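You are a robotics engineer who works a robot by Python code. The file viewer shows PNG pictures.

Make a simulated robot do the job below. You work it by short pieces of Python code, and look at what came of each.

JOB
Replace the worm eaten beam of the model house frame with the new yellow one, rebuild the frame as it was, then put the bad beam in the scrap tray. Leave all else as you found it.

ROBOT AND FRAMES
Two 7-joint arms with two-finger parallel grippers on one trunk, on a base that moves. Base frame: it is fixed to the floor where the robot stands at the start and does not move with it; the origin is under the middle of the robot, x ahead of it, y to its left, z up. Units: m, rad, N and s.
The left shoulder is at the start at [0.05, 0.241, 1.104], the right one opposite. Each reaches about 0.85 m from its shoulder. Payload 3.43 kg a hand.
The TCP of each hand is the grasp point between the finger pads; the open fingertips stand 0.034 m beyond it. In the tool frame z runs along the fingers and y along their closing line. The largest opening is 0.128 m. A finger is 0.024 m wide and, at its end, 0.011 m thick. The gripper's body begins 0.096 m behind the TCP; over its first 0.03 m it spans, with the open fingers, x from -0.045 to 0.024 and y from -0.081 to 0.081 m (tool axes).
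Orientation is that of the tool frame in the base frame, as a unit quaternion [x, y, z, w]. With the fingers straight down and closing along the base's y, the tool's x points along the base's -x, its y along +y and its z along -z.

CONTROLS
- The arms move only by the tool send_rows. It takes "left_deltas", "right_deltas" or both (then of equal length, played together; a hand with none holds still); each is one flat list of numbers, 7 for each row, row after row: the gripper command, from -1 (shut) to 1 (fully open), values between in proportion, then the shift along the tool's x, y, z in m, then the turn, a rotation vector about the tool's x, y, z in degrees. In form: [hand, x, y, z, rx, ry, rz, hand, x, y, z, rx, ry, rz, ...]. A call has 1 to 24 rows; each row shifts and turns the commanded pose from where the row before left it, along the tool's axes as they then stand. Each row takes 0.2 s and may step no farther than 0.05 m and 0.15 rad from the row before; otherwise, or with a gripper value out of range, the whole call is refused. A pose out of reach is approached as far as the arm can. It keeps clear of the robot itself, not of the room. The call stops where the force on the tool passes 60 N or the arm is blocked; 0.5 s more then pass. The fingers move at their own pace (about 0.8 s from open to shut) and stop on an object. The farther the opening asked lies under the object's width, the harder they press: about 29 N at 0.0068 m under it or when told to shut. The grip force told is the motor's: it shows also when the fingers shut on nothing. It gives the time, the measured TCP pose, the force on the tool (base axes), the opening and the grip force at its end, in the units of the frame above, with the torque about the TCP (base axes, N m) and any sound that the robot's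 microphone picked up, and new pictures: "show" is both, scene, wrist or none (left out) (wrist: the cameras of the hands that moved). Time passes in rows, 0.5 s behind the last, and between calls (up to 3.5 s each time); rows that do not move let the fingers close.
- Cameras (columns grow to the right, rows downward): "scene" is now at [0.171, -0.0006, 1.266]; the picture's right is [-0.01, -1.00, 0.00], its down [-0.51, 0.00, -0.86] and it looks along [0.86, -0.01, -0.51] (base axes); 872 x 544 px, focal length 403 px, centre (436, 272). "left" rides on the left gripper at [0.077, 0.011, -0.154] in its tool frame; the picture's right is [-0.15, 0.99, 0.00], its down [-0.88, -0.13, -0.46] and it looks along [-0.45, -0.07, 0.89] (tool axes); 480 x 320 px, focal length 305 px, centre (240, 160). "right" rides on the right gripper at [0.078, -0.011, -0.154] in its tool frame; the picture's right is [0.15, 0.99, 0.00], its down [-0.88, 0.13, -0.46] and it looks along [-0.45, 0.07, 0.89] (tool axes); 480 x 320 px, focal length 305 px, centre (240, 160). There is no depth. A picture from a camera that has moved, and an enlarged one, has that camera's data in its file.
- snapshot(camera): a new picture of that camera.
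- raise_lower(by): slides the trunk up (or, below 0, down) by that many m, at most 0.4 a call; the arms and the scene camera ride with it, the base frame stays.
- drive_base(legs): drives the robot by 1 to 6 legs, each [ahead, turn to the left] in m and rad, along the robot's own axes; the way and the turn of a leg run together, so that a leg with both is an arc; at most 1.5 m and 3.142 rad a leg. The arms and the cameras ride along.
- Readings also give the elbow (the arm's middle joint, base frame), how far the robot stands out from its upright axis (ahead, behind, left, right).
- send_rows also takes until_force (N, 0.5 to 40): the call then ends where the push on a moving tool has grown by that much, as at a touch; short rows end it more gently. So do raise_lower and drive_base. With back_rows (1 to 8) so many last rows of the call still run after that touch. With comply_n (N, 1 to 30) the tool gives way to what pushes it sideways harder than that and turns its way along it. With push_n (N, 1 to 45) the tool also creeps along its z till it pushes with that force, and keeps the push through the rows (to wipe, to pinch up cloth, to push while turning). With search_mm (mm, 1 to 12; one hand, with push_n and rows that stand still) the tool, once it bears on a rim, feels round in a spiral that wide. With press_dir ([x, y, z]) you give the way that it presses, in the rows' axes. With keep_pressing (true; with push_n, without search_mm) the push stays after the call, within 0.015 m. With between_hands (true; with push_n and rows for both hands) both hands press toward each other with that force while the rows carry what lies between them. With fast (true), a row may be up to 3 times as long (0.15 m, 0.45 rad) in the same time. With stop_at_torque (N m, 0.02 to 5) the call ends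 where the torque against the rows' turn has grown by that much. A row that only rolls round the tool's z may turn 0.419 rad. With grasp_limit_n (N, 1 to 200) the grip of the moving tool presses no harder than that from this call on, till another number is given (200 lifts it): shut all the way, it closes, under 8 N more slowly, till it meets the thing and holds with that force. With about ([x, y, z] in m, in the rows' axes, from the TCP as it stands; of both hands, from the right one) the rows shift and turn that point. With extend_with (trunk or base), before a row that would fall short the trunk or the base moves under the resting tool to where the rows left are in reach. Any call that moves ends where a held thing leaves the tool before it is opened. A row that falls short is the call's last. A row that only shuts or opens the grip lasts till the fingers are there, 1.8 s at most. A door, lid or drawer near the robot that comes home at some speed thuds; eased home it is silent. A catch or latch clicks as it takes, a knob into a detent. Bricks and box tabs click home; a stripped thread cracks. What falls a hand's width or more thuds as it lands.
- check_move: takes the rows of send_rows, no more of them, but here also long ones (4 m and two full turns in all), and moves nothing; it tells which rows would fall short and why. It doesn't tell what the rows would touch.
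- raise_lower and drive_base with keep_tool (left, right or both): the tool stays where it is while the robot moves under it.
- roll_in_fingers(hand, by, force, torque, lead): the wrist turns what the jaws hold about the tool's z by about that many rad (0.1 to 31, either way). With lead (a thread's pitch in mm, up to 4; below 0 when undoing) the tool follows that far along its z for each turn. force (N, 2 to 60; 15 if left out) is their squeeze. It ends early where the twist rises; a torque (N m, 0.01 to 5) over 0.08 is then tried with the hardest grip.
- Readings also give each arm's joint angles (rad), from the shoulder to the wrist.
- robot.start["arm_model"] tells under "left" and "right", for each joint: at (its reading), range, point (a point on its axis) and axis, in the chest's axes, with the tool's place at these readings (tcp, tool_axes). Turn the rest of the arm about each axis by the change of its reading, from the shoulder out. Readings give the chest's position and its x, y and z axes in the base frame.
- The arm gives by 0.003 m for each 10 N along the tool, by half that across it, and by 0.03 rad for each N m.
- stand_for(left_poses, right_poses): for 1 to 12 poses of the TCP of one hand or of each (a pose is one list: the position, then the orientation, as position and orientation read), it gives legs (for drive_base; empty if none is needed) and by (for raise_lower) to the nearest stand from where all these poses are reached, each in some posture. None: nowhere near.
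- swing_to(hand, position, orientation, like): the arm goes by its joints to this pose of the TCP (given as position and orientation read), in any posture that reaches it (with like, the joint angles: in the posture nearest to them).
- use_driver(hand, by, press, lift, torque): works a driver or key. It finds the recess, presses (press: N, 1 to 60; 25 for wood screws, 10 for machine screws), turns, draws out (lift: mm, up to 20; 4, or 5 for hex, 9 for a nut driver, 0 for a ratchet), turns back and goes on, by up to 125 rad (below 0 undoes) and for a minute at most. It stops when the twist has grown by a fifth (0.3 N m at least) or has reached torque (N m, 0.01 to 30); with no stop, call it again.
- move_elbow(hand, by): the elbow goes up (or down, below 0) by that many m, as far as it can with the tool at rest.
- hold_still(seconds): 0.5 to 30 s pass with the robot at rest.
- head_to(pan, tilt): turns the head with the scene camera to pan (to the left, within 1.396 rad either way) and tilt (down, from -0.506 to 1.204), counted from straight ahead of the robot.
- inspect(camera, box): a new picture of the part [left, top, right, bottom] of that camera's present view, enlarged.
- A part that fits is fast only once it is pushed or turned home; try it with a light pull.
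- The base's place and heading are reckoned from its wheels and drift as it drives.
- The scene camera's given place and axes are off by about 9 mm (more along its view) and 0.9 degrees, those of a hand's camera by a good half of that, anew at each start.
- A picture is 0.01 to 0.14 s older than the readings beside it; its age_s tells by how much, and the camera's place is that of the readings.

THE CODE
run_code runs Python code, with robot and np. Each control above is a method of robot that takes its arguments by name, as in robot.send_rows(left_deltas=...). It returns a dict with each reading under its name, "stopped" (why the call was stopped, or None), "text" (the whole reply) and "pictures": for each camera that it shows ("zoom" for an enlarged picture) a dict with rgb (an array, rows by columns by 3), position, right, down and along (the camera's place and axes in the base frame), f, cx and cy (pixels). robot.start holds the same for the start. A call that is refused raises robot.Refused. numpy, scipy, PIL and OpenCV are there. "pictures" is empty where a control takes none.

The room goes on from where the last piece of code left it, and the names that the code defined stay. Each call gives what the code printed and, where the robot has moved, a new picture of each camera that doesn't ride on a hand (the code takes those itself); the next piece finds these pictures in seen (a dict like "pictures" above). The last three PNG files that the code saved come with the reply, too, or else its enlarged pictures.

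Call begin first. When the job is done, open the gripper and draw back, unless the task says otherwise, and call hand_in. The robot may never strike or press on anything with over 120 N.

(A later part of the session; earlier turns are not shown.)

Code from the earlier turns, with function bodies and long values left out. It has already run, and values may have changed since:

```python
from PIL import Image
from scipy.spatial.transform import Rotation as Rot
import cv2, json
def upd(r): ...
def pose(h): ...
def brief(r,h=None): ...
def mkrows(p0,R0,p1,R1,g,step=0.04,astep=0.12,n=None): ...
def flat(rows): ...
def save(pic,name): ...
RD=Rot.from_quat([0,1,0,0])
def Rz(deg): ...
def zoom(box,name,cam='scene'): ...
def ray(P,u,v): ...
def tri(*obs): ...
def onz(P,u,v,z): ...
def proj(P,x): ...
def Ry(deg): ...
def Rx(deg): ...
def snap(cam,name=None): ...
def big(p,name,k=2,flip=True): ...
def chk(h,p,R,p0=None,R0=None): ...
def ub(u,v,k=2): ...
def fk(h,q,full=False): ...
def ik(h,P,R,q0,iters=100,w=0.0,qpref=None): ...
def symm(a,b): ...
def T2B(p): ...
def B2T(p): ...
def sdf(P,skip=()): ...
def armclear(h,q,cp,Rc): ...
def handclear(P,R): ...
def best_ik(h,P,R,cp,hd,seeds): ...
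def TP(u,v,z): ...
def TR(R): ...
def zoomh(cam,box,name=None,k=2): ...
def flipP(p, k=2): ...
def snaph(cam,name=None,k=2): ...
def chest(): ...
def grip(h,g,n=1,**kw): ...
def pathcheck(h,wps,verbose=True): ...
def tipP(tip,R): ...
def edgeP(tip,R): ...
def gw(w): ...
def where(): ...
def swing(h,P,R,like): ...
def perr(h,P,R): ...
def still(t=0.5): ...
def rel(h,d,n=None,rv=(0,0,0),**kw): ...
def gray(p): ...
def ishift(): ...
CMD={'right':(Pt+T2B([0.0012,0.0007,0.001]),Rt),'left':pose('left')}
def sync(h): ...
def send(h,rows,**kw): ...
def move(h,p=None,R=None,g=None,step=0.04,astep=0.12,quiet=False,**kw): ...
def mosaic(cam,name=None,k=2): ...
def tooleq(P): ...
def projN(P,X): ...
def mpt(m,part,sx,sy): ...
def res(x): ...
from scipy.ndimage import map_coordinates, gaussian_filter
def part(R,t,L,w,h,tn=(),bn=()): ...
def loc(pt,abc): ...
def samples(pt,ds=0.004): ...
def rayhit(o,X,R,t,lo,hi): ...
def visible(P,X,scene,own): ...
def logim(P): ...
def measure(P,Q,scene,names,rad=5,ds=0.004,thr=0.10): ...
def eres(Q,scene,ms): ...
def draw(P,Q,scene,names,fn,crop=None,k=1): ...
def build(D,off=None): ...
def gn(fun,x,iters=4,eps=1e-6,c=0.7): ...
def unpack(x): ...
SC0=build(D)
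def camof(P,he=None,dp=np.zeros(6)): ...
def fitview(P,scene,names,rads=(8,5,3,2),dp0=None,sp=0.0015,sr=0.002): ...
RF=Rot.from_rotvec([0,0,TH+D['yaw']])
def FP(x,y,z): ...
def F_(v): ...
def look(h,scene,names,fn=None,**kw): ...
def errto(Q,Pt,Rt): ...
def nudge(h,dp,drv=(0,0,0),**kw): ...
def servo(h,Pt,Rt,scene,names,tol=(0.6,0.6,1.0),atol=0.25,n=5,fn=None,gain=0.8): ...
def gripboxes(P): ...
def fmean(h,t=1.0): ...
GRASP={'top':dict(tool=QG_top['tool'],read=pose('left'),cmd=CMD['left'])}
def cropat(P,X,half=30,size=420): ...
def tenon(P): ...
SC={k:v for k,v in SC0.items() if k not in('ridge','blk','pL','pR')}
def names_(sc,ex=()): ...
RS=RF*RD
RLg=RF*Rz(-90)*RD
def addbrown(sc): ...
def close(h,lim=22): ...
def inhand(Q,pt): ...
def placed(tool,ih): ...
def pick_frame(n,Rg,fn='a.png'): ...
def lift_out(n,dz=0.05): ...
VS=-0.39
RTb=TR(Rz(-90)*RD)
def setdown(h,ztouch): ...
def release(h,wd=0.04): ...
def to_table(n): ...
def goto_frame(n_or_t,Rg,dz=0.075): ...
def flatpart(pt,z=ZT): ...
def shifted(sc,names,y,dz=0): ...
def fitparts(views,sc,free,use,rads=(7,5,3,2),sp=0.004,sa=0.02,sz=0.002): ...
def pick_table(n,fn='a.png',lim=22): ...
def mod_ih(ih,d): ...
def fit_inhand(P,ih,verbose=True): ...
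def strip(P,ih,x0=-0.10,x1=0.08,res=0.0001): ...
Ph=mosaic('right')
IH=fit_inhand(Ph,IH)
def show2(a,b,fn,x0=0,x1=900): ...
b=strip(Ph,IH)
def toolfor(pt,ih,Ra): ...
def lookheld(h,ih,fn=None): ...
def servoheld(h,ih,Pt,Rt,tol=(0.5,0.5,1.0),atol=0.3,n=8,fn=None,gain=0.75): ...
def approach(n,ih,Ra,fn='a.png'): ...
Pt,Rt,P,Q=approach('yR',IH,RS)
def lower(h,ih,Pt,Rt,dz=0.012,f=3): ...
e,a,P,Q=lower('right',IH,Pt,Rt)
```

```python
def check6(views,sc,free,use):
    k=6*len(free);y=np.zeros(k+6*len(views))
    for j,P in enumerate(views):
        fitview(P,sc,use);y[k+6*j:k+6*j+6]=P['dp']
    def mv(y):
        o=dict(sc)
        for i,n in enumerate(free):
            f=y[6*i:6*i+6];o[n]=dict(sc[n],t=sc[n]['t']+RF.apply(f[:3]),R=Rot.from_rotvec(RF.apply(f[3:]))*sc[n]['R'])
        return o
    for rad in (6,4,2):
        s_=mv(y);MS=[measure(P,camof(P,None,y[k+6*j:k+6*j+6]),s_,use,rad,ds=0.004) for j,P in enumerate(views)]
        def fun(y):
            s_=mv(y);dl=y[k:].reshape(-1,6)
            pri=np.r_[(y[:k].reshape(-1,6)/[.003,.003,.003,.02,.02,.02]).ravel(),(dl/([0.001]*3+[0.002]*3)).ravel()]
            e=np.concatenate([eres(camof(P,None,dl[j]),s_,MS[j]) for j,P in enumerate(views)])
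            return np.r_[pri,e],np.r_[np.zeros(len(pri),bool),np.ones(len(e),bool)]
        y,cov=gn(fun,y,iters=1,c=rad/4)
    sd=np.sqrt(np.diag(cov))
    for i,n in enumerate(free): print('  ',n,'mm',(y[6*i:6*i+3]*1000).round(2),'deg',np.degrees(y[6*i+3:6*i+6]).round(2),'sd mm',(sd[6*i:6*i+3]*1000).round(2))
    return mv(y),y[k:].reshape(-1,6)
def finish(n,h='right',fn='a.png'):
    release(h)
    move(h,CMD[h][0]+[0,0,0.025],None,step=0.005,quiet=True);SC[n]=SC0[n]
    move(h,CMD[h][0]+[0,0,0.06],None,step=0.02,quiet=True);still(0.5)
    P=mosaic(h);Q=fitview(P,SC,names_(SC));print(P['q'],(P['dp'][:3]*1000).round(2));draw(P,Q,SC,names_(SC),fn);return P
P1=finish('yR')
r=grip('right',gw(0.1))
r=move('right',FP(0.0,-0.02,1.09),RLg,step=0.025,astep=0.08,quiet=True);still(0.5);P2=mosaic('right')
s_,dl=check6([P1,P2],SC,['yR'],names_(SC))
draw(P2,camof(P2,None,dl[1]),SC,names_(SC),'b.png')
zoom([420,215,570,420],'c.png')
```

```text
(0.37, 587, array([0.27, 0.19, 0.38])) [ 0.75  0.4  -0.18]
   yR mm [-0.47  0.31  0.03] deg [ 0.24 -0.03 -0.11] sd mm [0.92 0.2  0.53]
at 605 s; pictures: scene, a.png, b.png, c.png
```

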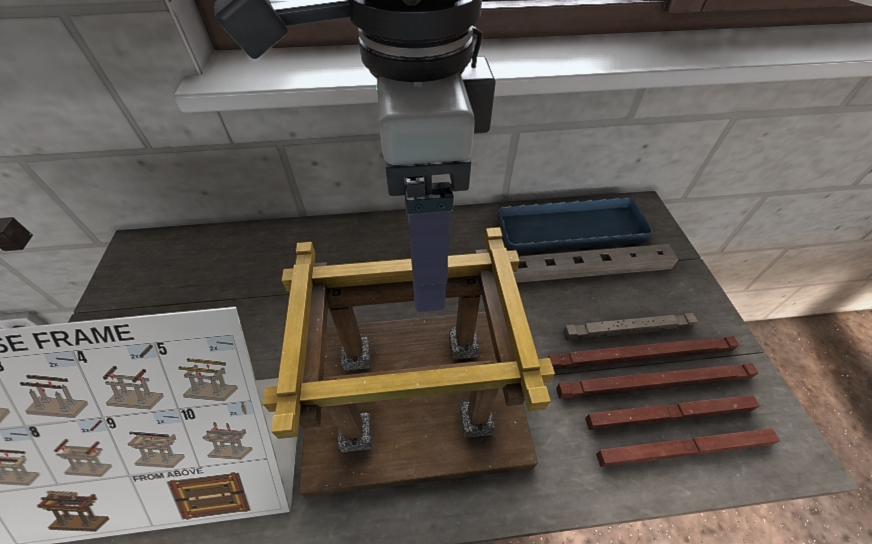

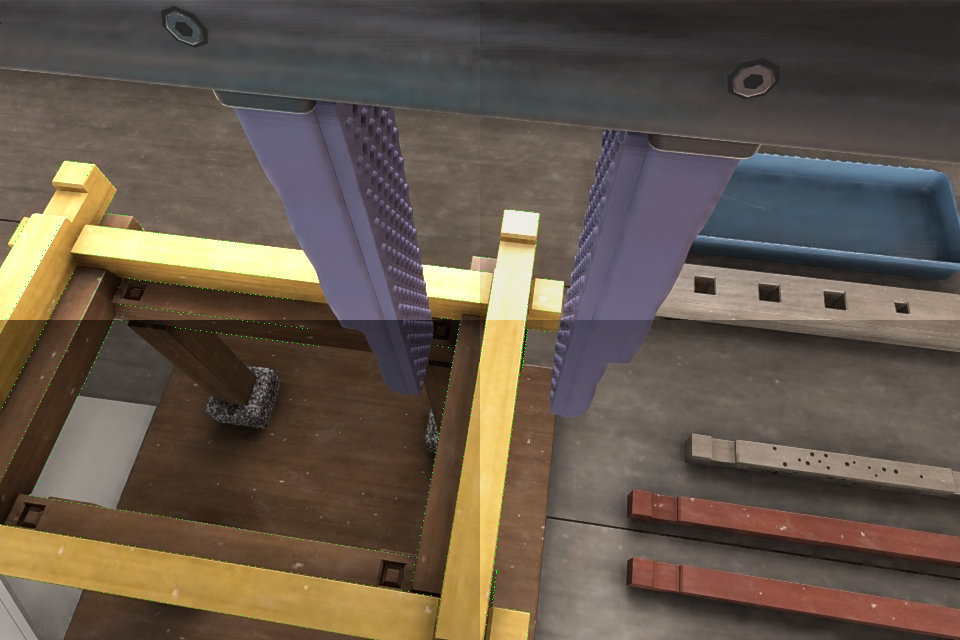

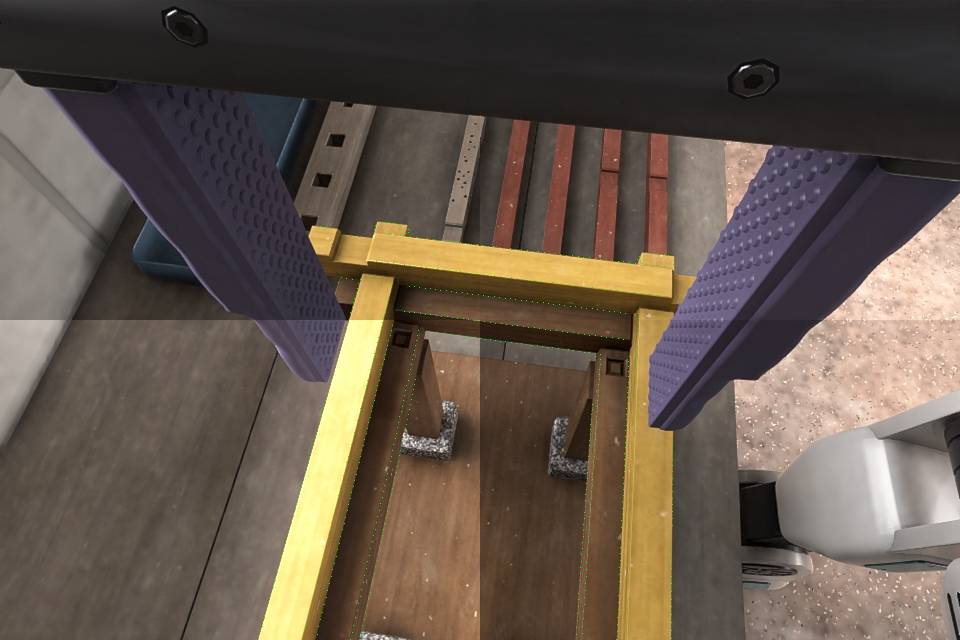

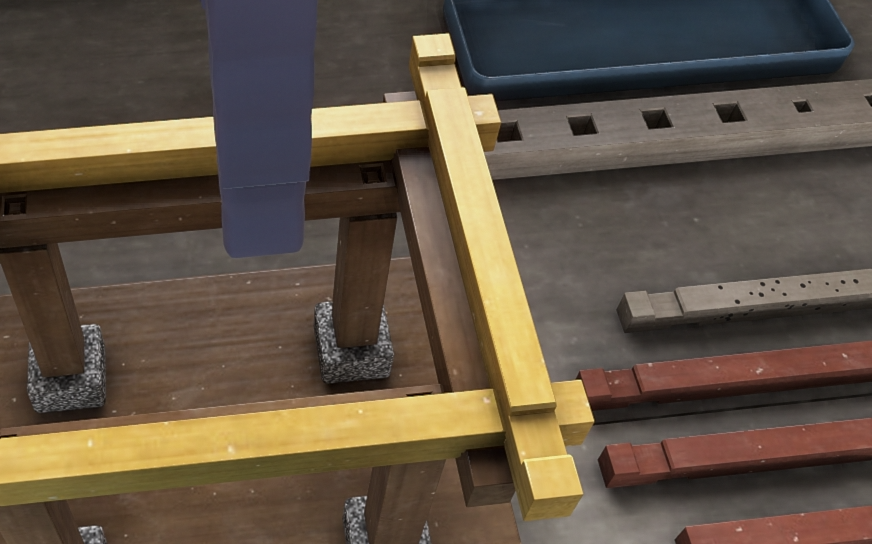

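```python
def goto_table():
    h='right';p=B2T(CMD[h][0])
    if p[2]<1.06: move(h,TP(p[0],p[1],1.065),None,step=0.025,quiet=True)
    move(h,TP(0.68,-0.34,1.07),RTb,step=0.03,astep=0.1,quiet=True);move(h,TP(0.68,VS,0.95),RTb,step=0.03,quiet=True)
def hp(s_):
    g=np.log(s_.astype(np.float32).mean(2)+10);g=gaussian_filter(g,2)-gaussian_filter(g,15);return g
def regrip(n,fn='b.png'):
    ih,_=pick_table(n)
    Ph=mosaic('right');ih=fit_inhand(Ph,ih)
    a=strip(GRASP[n]['P'],GRASP[n]['ihf']);b=strip(Ph,ih);A_,B_=hp(a),hp(b)
    out=[]
    for x0,x1 in((250,800),(1250,1700)):
        res=cv2.matchTemplate(B_[35:165,x0-40:x1+40],A_[45:155,x0:x1],cv2.TM_CCOEFF_NORMED);_,m,_,l=cv2.minMaxLoc(res);out.append(((l[0]-40)*0.1,(l[1]-10)*0.1,round(m,2)))
    print(' strip shift mm (x,y,score)',out)
    im=np.vstack([a[:,:900],b[:,:900],a[:,900:1800],b[:,900:1800]]).copy()
    for xx in range(0,900,50): im[176:184,xx]=(0,255,0);im[536:544,xx]=(0,255,0)
    Image.fromarray(im).save(fn)
    return ih,out
goto_table()
IH,out=regrip('lB')
```

```text
high [ 0.43 -0.15 54.23] [ 0.05 -0.24  0.26] (0.21, 525, array([0.23, 0.52, 0.27]))
 hover [-0.67 -0.03 34.72] [-0.09 -0.06  0.25] (0.3, 468, array([0.18, 0.75, 0.22]))
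 servo [ 1.22  0.24 -0.63] [ 0.07  0.06 -0.24] (0.26, 349, array([0.27, 1.48, 0.19]))
 servo [ 0.01 -0.68 -0.7 ] [0.07 0.07 0.21] (0.36, 358, array([0.27, 1.47, 0.18]))
 closed (array([-0.5, -0. ,  0.2]), array([-0.04, -0.02, -0.02])) -> (array([-0.3,  0.5,  0.3]), array([ 0.04, -0.01, -0.01]), 0.0177, 19.5)
 in hand [ 0.4146 -0.2421 15.758 ] (0.41, 264, array([0.28, 1.48, 0.2 ]))
 inhand t [ 0.41 -0.26 15.78] yaw 0.22 pitch 0.07 0.35 122
 strip shift mm (x,y,score) [(-0.2, 0.2, 0.83), (0.5, 0.2, 0.84)]
at 628 s; pictures: scene, a.png, b.png
```

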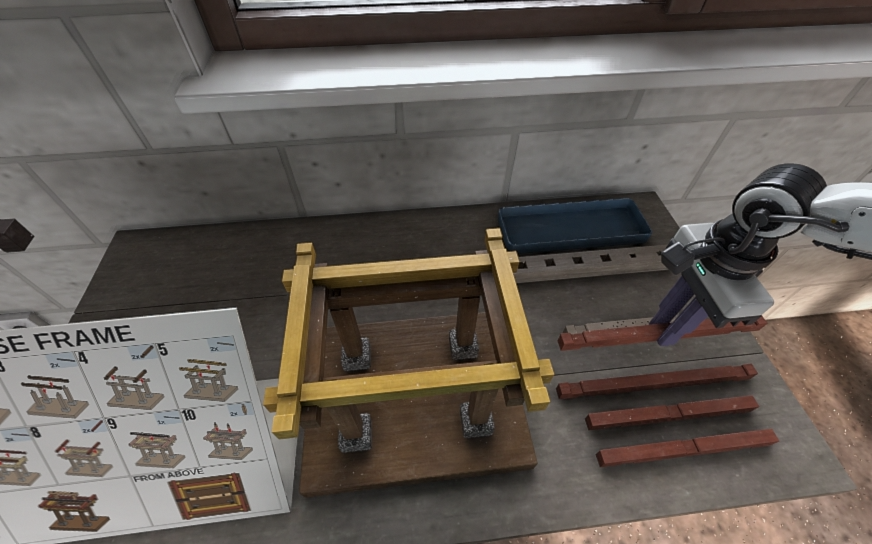

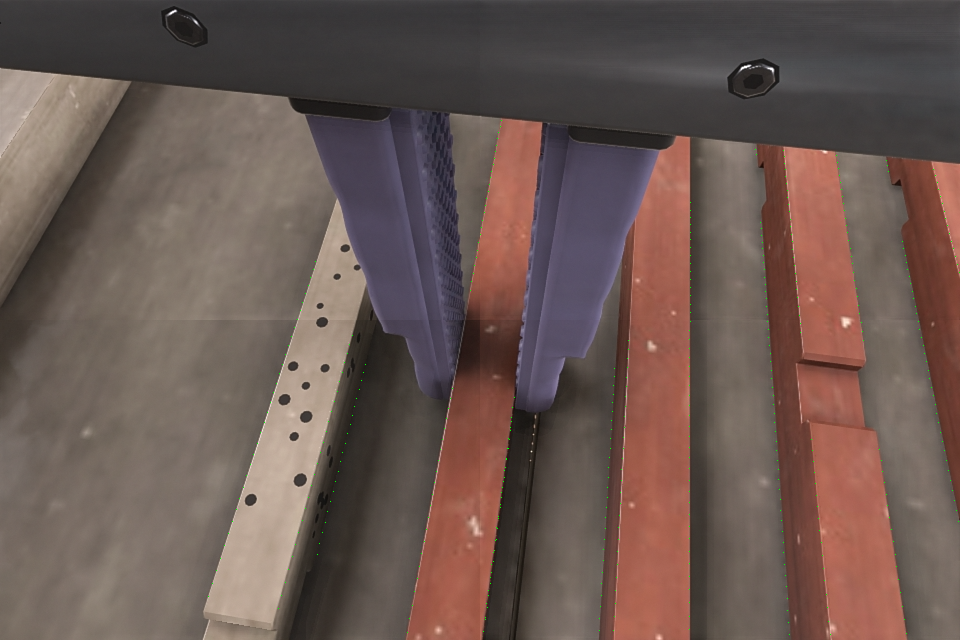

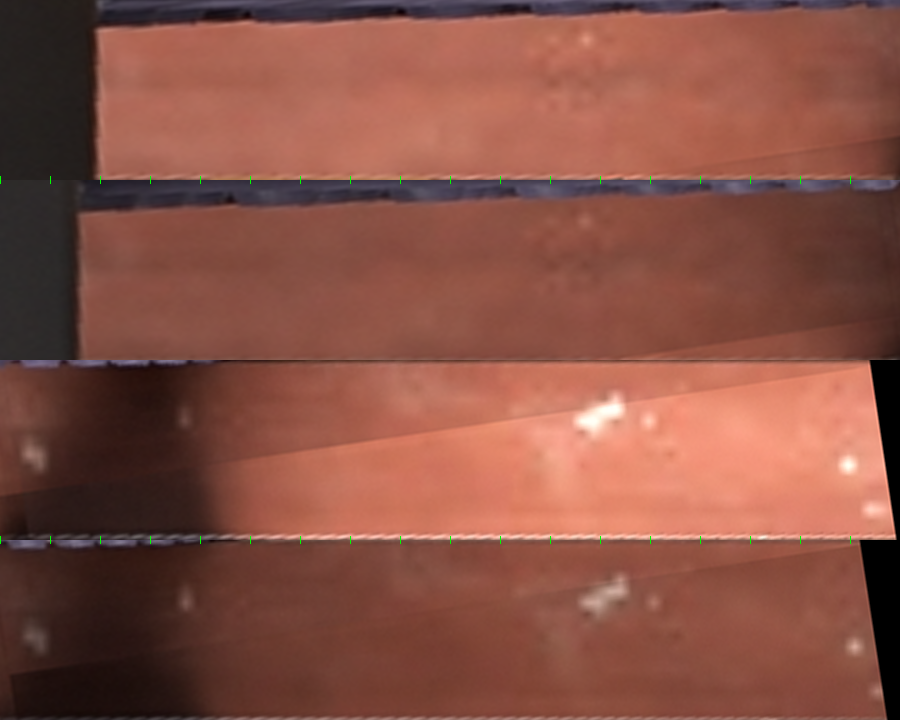

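```python
IH['t']=IH['t']+[0.0006,0,-0.0004]
Pt,Rt,P,Q=approach('lB',IH,RLg)
zoom([255,225,335,285],'b.png');zoom([465,215,545,275],'c.png')
```

```text
[1.714, 0.223, -1.552, 1.377, -1.445, 1.644, -0.382]
 high [-0.07  0.94 27.46] [ 0.15 -0.36  0.5 ] (0.37, 345, array([0.24, 0.49, 0.47]))
 servo [ 0.57 -2.   -0.36] [-0.22  0.09  0.06] (0.52, 266)
 servo [-0.06  1.    0.12] [-0.22  0.09  0.05] (0.55, 271)
 servo [-0.02  0.   -0.15] [-0.21  0.09  0.05] (0.6, 275)
 servo [-0.61 -0.91  1.24] [-0.22  0.09  0.05] (0.59, 249)
 servo [-0.49 -0.07 -0.11] [0.27 0.06 0.06] (0.52, 246)
at 643 s; pictures: scene, a.png, b.png, c.png
```

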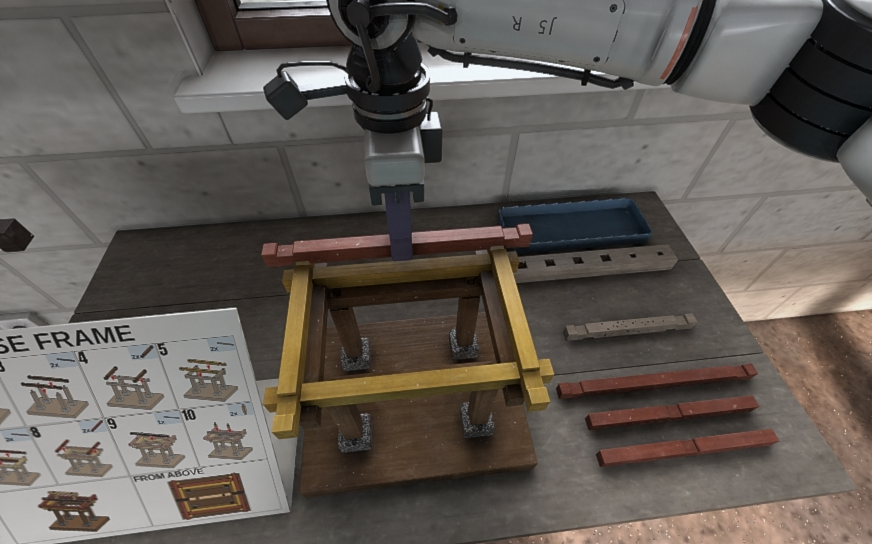

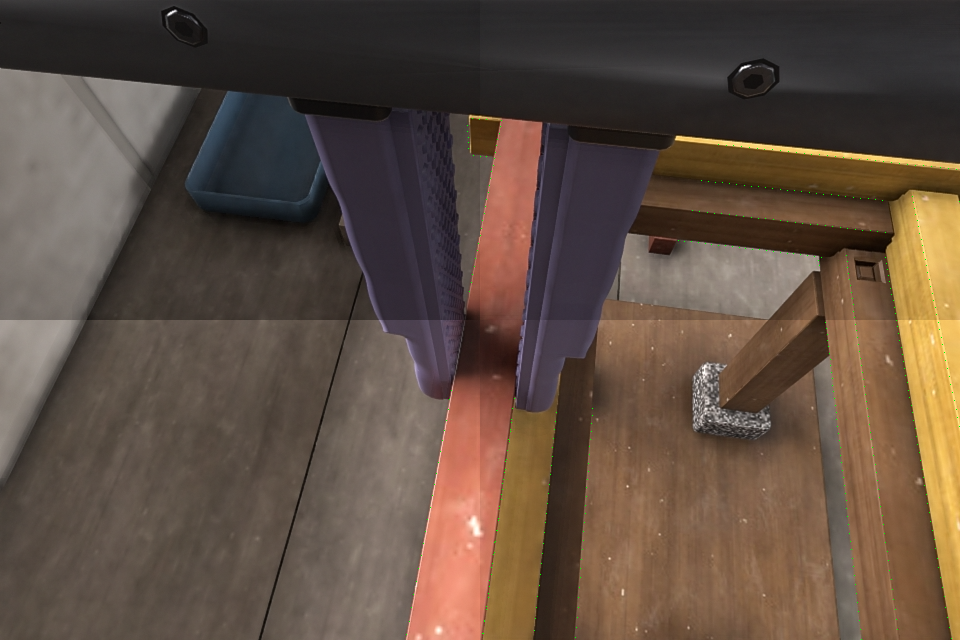

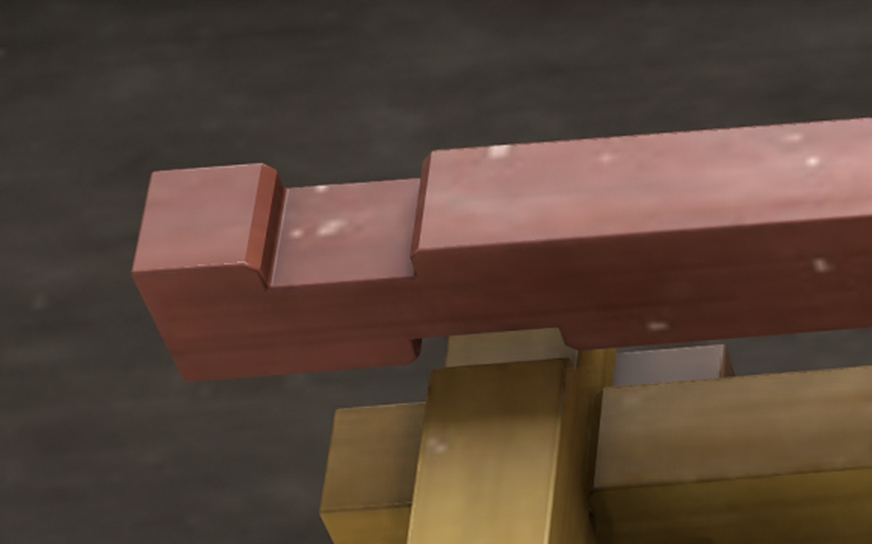

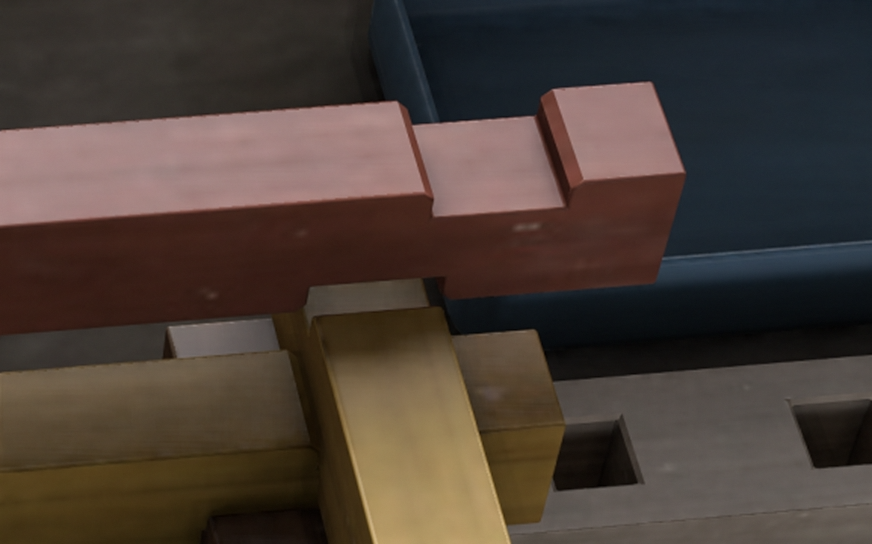

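```python
e,a,P,Q=lower('right',IH,Pt,Rt)
zoom([255,225,335,285],'b.png');zoom([465,215,545,275],'c.png')
```

```text
right at [ 0.7824 -0.0068  0.9949] err [-0.3 -0.5  2.4] [-0.3 -0.1  0.3] F [-0.2 -0.4  1.6] M [0.   0.01 0.03] op 0.0177 | stopped in row 16 (right hand): the force on the tool changed by as much as was asked; the commanded pose now lies on the row's line, as far along as the tool got 
 lowered [ 0.27 -0.08 -0.24] [ 0.18 -0.04 -0.05] (0.18, 207) F [ 0.1 -0.1  0.4] M [-0.17 -0.01  0.01] stop
at 648 s; pictures: scene, b.png, c.png
```

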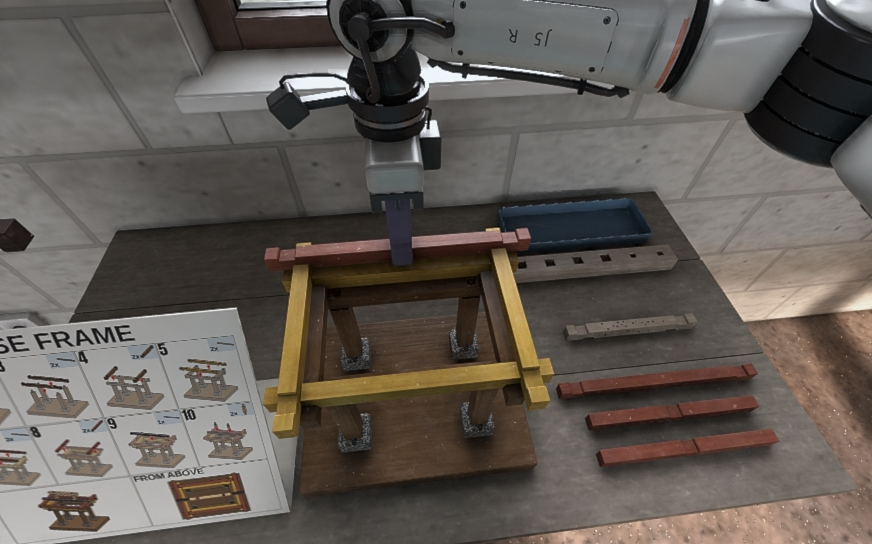

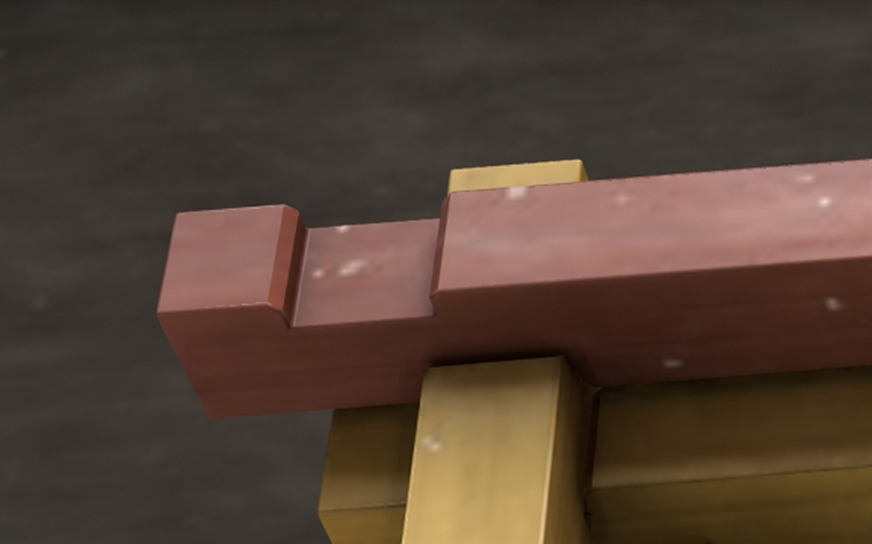

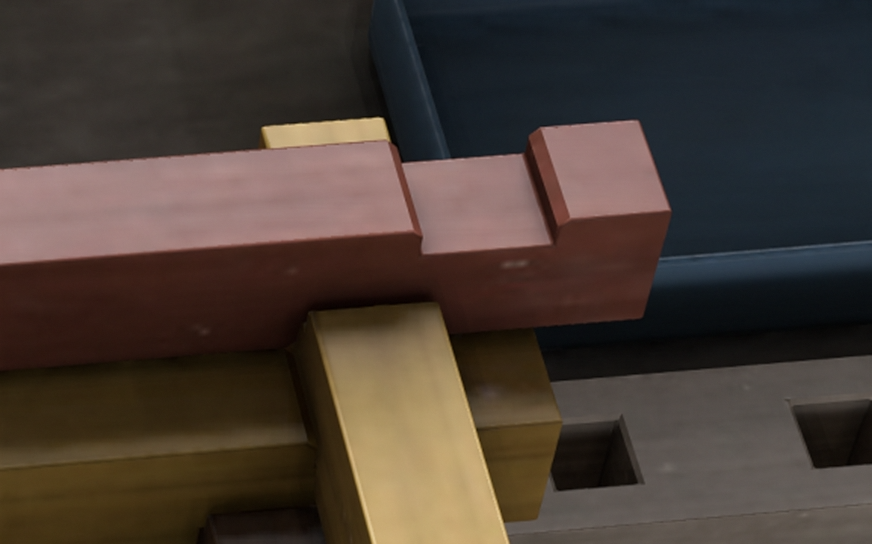

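```python
P1=finish('lB',fn='c.png')
goto_table()
IH,out=regrip('lF')
```

```text
(0.44, 525, array([0.24, 0.45, 0.41])) [ 1.19 -0.72 -0.8 ]
 high [-0.94 -0.44 51.67] [ 0.38 -0.1   0.08] (0.29, 393, array([0.26, 0.75, 0.25]))
 hover [ 1.06  1.99 36.67] [-0.09  0.1   0.01] (0.26, 376, array([0.29, 1.47, 0.18]))
 servo [ 0.08  0.12 -0.88] [-0.09  0.1   0.01] (0.34, 347, array([0.27, 1.47, 0.14]))
 closed (array([-0.2,  0. , -0.3]), array([ 0.02, -0.  ,  0.  ])) -> (array([0.6, 0.1, 0.1]), array([-0.14,  0.01, -0.02]), 0.0178, 22.8)
 in hand [-0.3342  0.263  15.6755] (0.36, 263, array([0.29, 1.48, 0.13]))
 inhand t [-0.33 -0.31 15.77] yaw 0.05 pitch -0.15 0.28 124
 strip shift mm (x,y,score) [(0.5, -0.1, 0.91), (0.7000000000000001, 0.2, 0.84)]
at 672 s; pictures: scene, c.png, a.png, b.png
```

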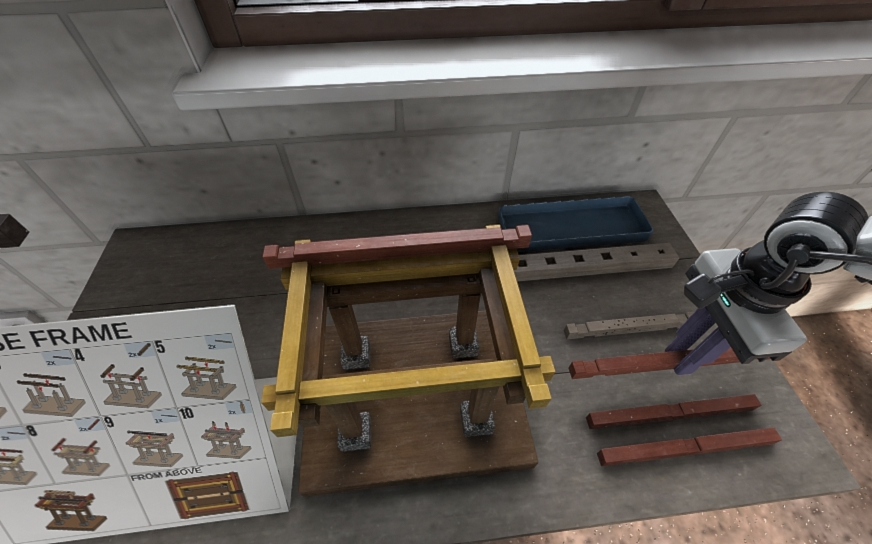

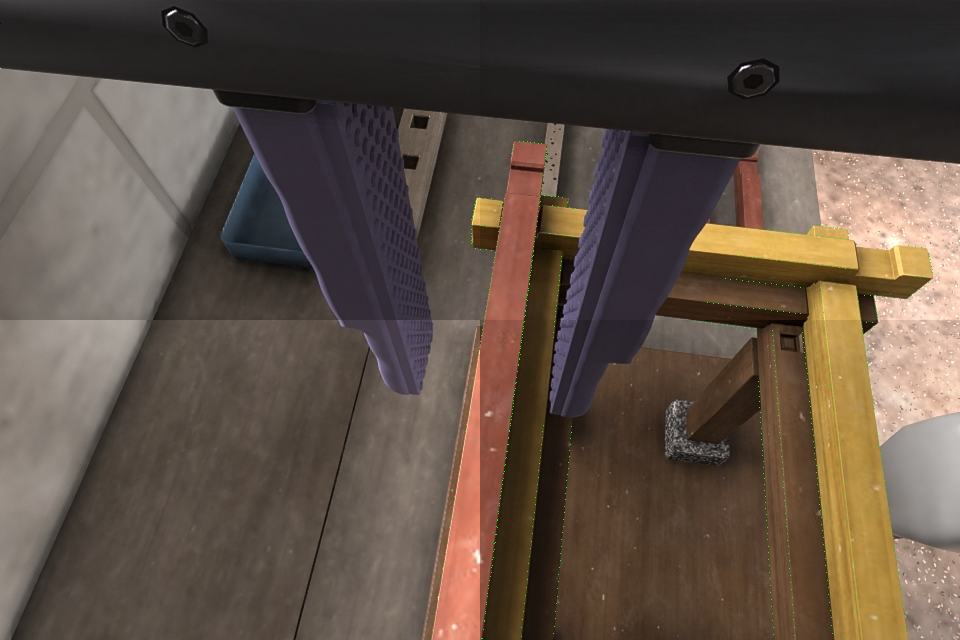

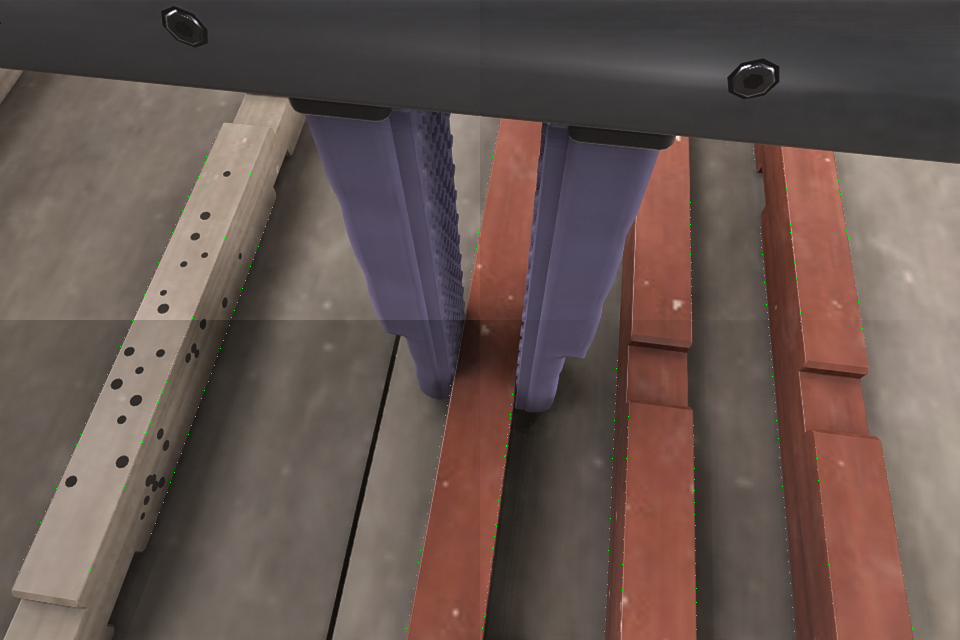

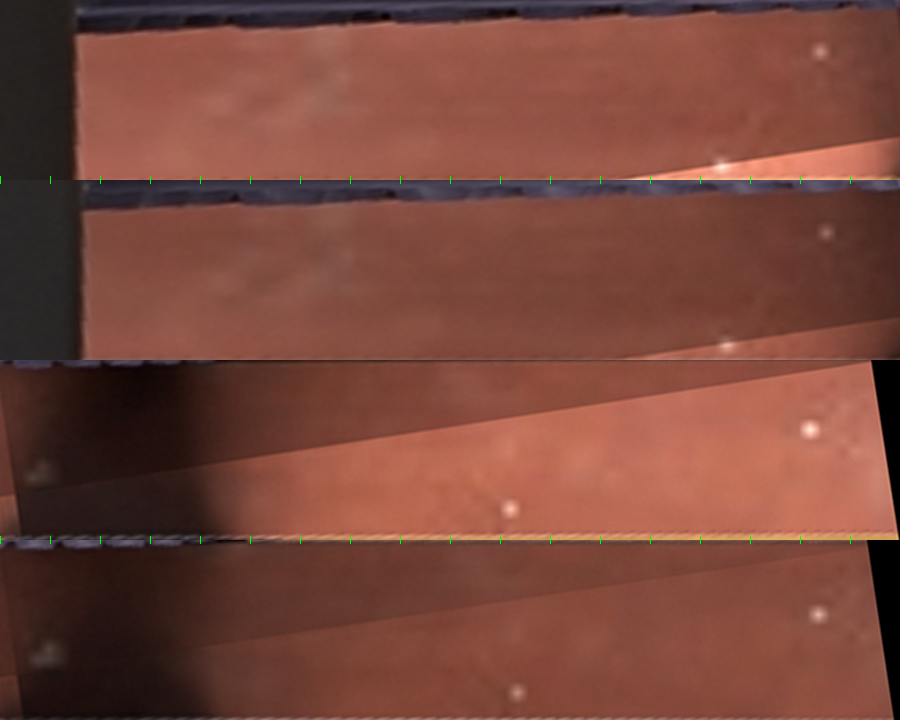

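```python
IH['t']=IH['t']+[0.0005,0,0]
Pt,Rt,P,Q=approach('lF',IH,RLg)
e,a,P,Q=lower('right',IH,Pt,Rt)
zoom([225,375,320,445],'b.png');zoom([500,345,595,415],'c.png')
```

```text
[1.747, 0.304, -1.478, 2.042, -1.356, 1.62, 0.22]
 high [-0.5  -0.64 26.95] [ 0.31 -0.25  0.  ] (0.34, 414, array([0.26, 0.44, 0.4 ]))
 servo [-0.95  0.28  0.01] [ 0.3  -0.25 -0.02] (0.38, 341)
 servo [1.67 0.26 0.9 ] [ 0.32 -0.24 -0.02] (0.39, 316)
 servo [1.13 1.   0.87] [-0.24  0.43 -0.03] (0.36, 311)
 servo [0.11 0.22 0.73] [-0.23  0.45 -0.05] (0.36, 303)
 servo [-0.03 -0.47  0.46] [ 0.36 -0.09  0.02] (0.38, 308)
 servo [-0.1  -0.31  0.25] [ 0.28 -0.15  0.02] (0.33, 308)
 servo [-0.57  0.27 -0.22] [-0.27 -0.04  0.01] (0.35, 305)
 servo [-0.56 -1.08 -0.68] [-0.26 -0.06  0.02] (0.39, 300)
 servo [-0.09  0.68 -0.66] [-0.28 -0.21  0.01] (0.32, 307)
right at [ 0.6012 -0.0051  0.9996] err [-1.2  0.7  7.3] [ 0.2 -0.3 -0.1] F [0.5 0.7 0.5] M [-0.11  0.02 -0.03] op 0.0178 | stopped in row 10 (right hand): the force on the tool changed by as much as was asked; the commanded pose now lies on the row's line, as far along as the tool got 
 lowered [-0.82  1.68  4.2 ] [ 0.02 -0.19 -0.04] (0.43, 284) F [-0.7 -0.2  0.2] M [-0.15 -0.04  0.02] stop
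at 694 s; pictures: scene, a.png, b.png, c.png
```

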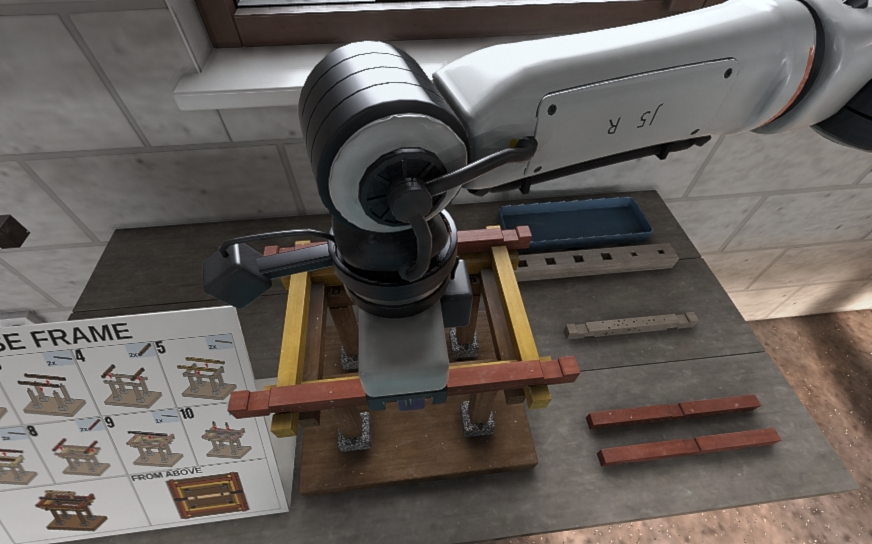

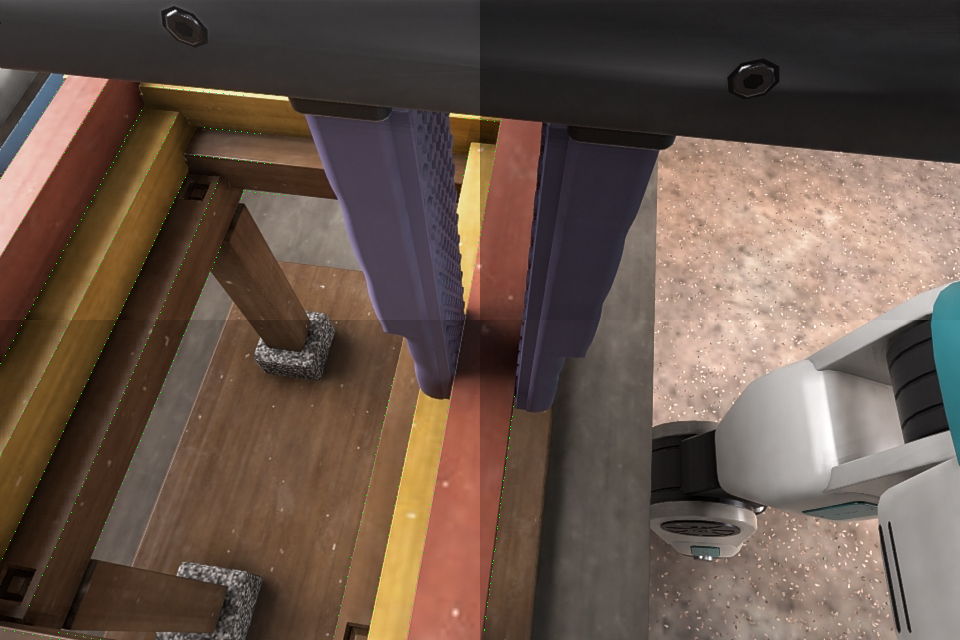

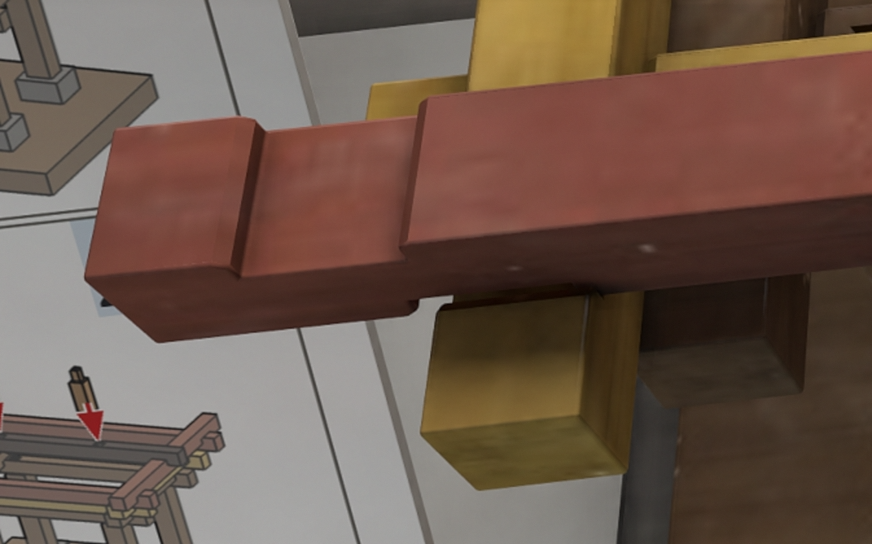

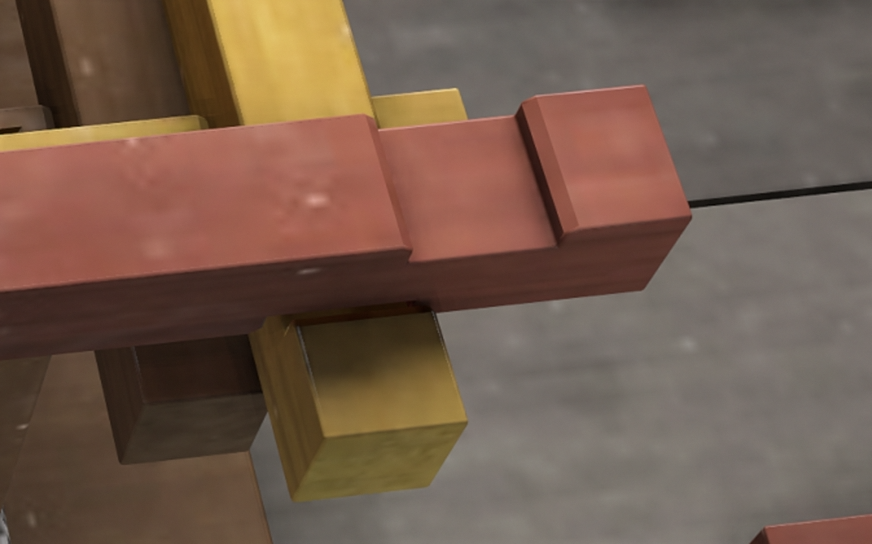

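```python
def seat(h,ih,Pt,Rt,e,n=5):
    for i in range(n):
        if e[2]<0.0011: return True
        nudge(h,np.r_[-0.85*e[:2],0.0003]);still(0.5)
        P,Q=lookheld(h,ih);e,a=errto(Q,Pt,Rt);print(' corr',F_(e*1000).round(2),np.degrees(F_(a)).round(2))
        if np.abs(F_(e)[:2]).max()>0.0009: continue
        e,a,P,Q=lower(h,ih,Pt,Rt,dz=e[2]+0.004)
    return e[2]<0.0011
print(seat('right',IH,Pt,Rt,e))
zoom([225,375,320,445],'b.png');zoom([500,345,595,415],'c.png')
```

```text
corr [ 0.   -0.19  3.88] [ 0.25 -0.14 -0.04]
right at [ 0.6025 -0.0069  0.994 ] err [ 0.6 -0.4  2. ] [0.  0.2 0.1] F [-1.3 -0.2  0.7] M [-0.08  0.01  0.01] op 0.0178 | stopped in row 10 (right hand): the force on the tool changed by as much as was asked; the commanded pose now lies on the row's line, as far along as the tool got 
 lowered [ 0.45 -1.15 -0.73] [ 0.05 -0.07  0.02] (0.25, 268) F [-1.1 -0.1  1.1] M [-0.08  0.01 -0.01] stop
True
at 699 s; pictures: scene, b.png, c.png
```

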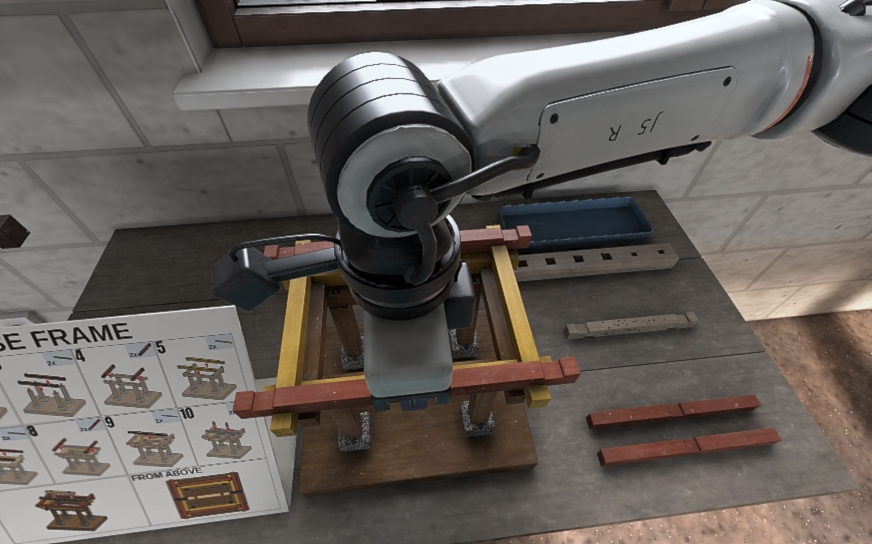

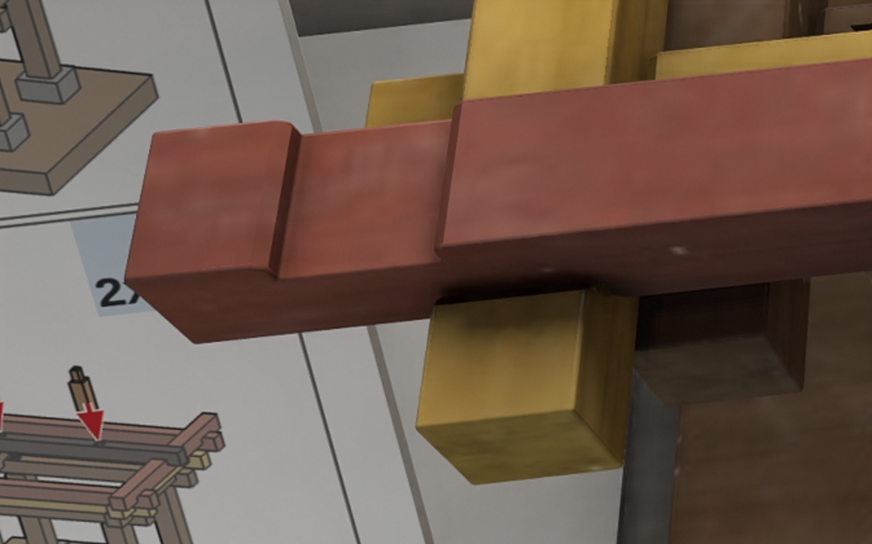

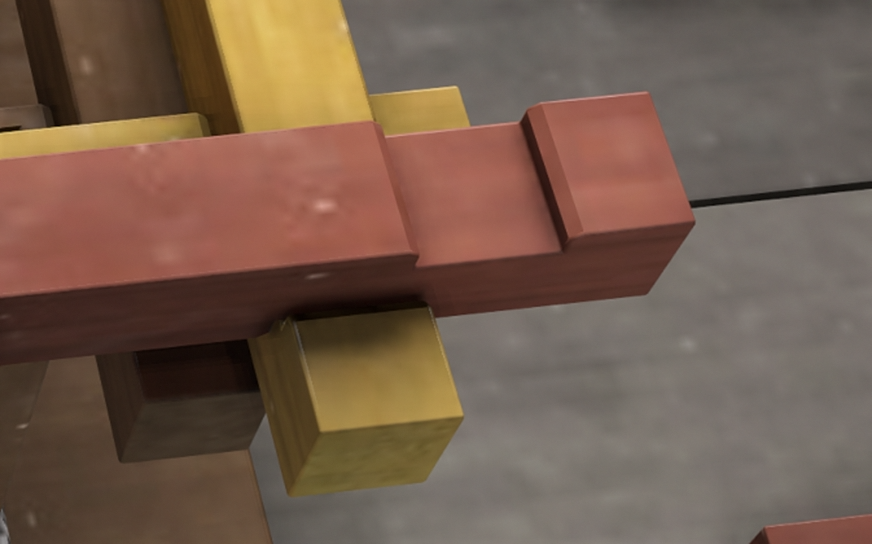

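```python
P1=finish('lF',fn='a.png')
def survey(poses,h='right'):
    grip(h,gw(0.12));vs=[]
    for p_,R_ in poses:
        move(h,FP(*p_),RF*R_,step=0.03,astep=0.1,quiet=True);still(0.5);vs.append(mosaic(h))
    return vs
SV=[([0.0,0.09,1.13],Rz(-90)*RD),([-0.04,0.0,1.15],Rz(0)*RD)]
vs=survey(SV)+[P1]
s_,dl=check6(vs,SC,['lF','lB','yR','yL','ylF','ylB'],names_(SC));print((dl[:,:3]*1000).round(2))
draw(vs[0],camof(vs[0],None,dl[0]),s_,names_(SC),'b.png');draw(vs[1],camof(vs[1],None,dl[1]),s_,names_(SC),'c.png')
```

```text
(0.37, 655, array([0.22, 0.43, 0.35])) [-0.14 -0.29 -1.19]
   lF mm [ 0.43  0.12 -0.1 ] deg [0.06 0.19 0.03] sd mm [0.16 0.71 0.55]
   lB mm [ 0.65 -0.2  -0.49] deg [ 0.03 -0.17  0.03] sd mm [0.41 0.39 0.69]
   yR mm [ 0.42  0.11 -0.45] deg [-0.24 -0.05  0.07] sd mm [0.41 0.36 0.57]
   yL mm [-0.    0.24 -0.  ] deg [ 0.33 -0.12  0.04] sd mm [0.32 0.19 0.56]
   ylF mm [-0.21 -0.22 -0.12] deg [ 0.16 -0.15  0.06] sd mm [0.18 0.41 0.71]
   ylB mm [ 0.3   0.18 -0.34] deg [ 0.05  0.3  -0.01] sd mm [0.36 0.42 0.72]
[[ 1.12  0.66 -0.27]
 [-0.08  1.21 -0.25]
 [-0.21 -0.02 -0.94]]
at 710 s; pictures: scene, a.png, b.png, c.png
```

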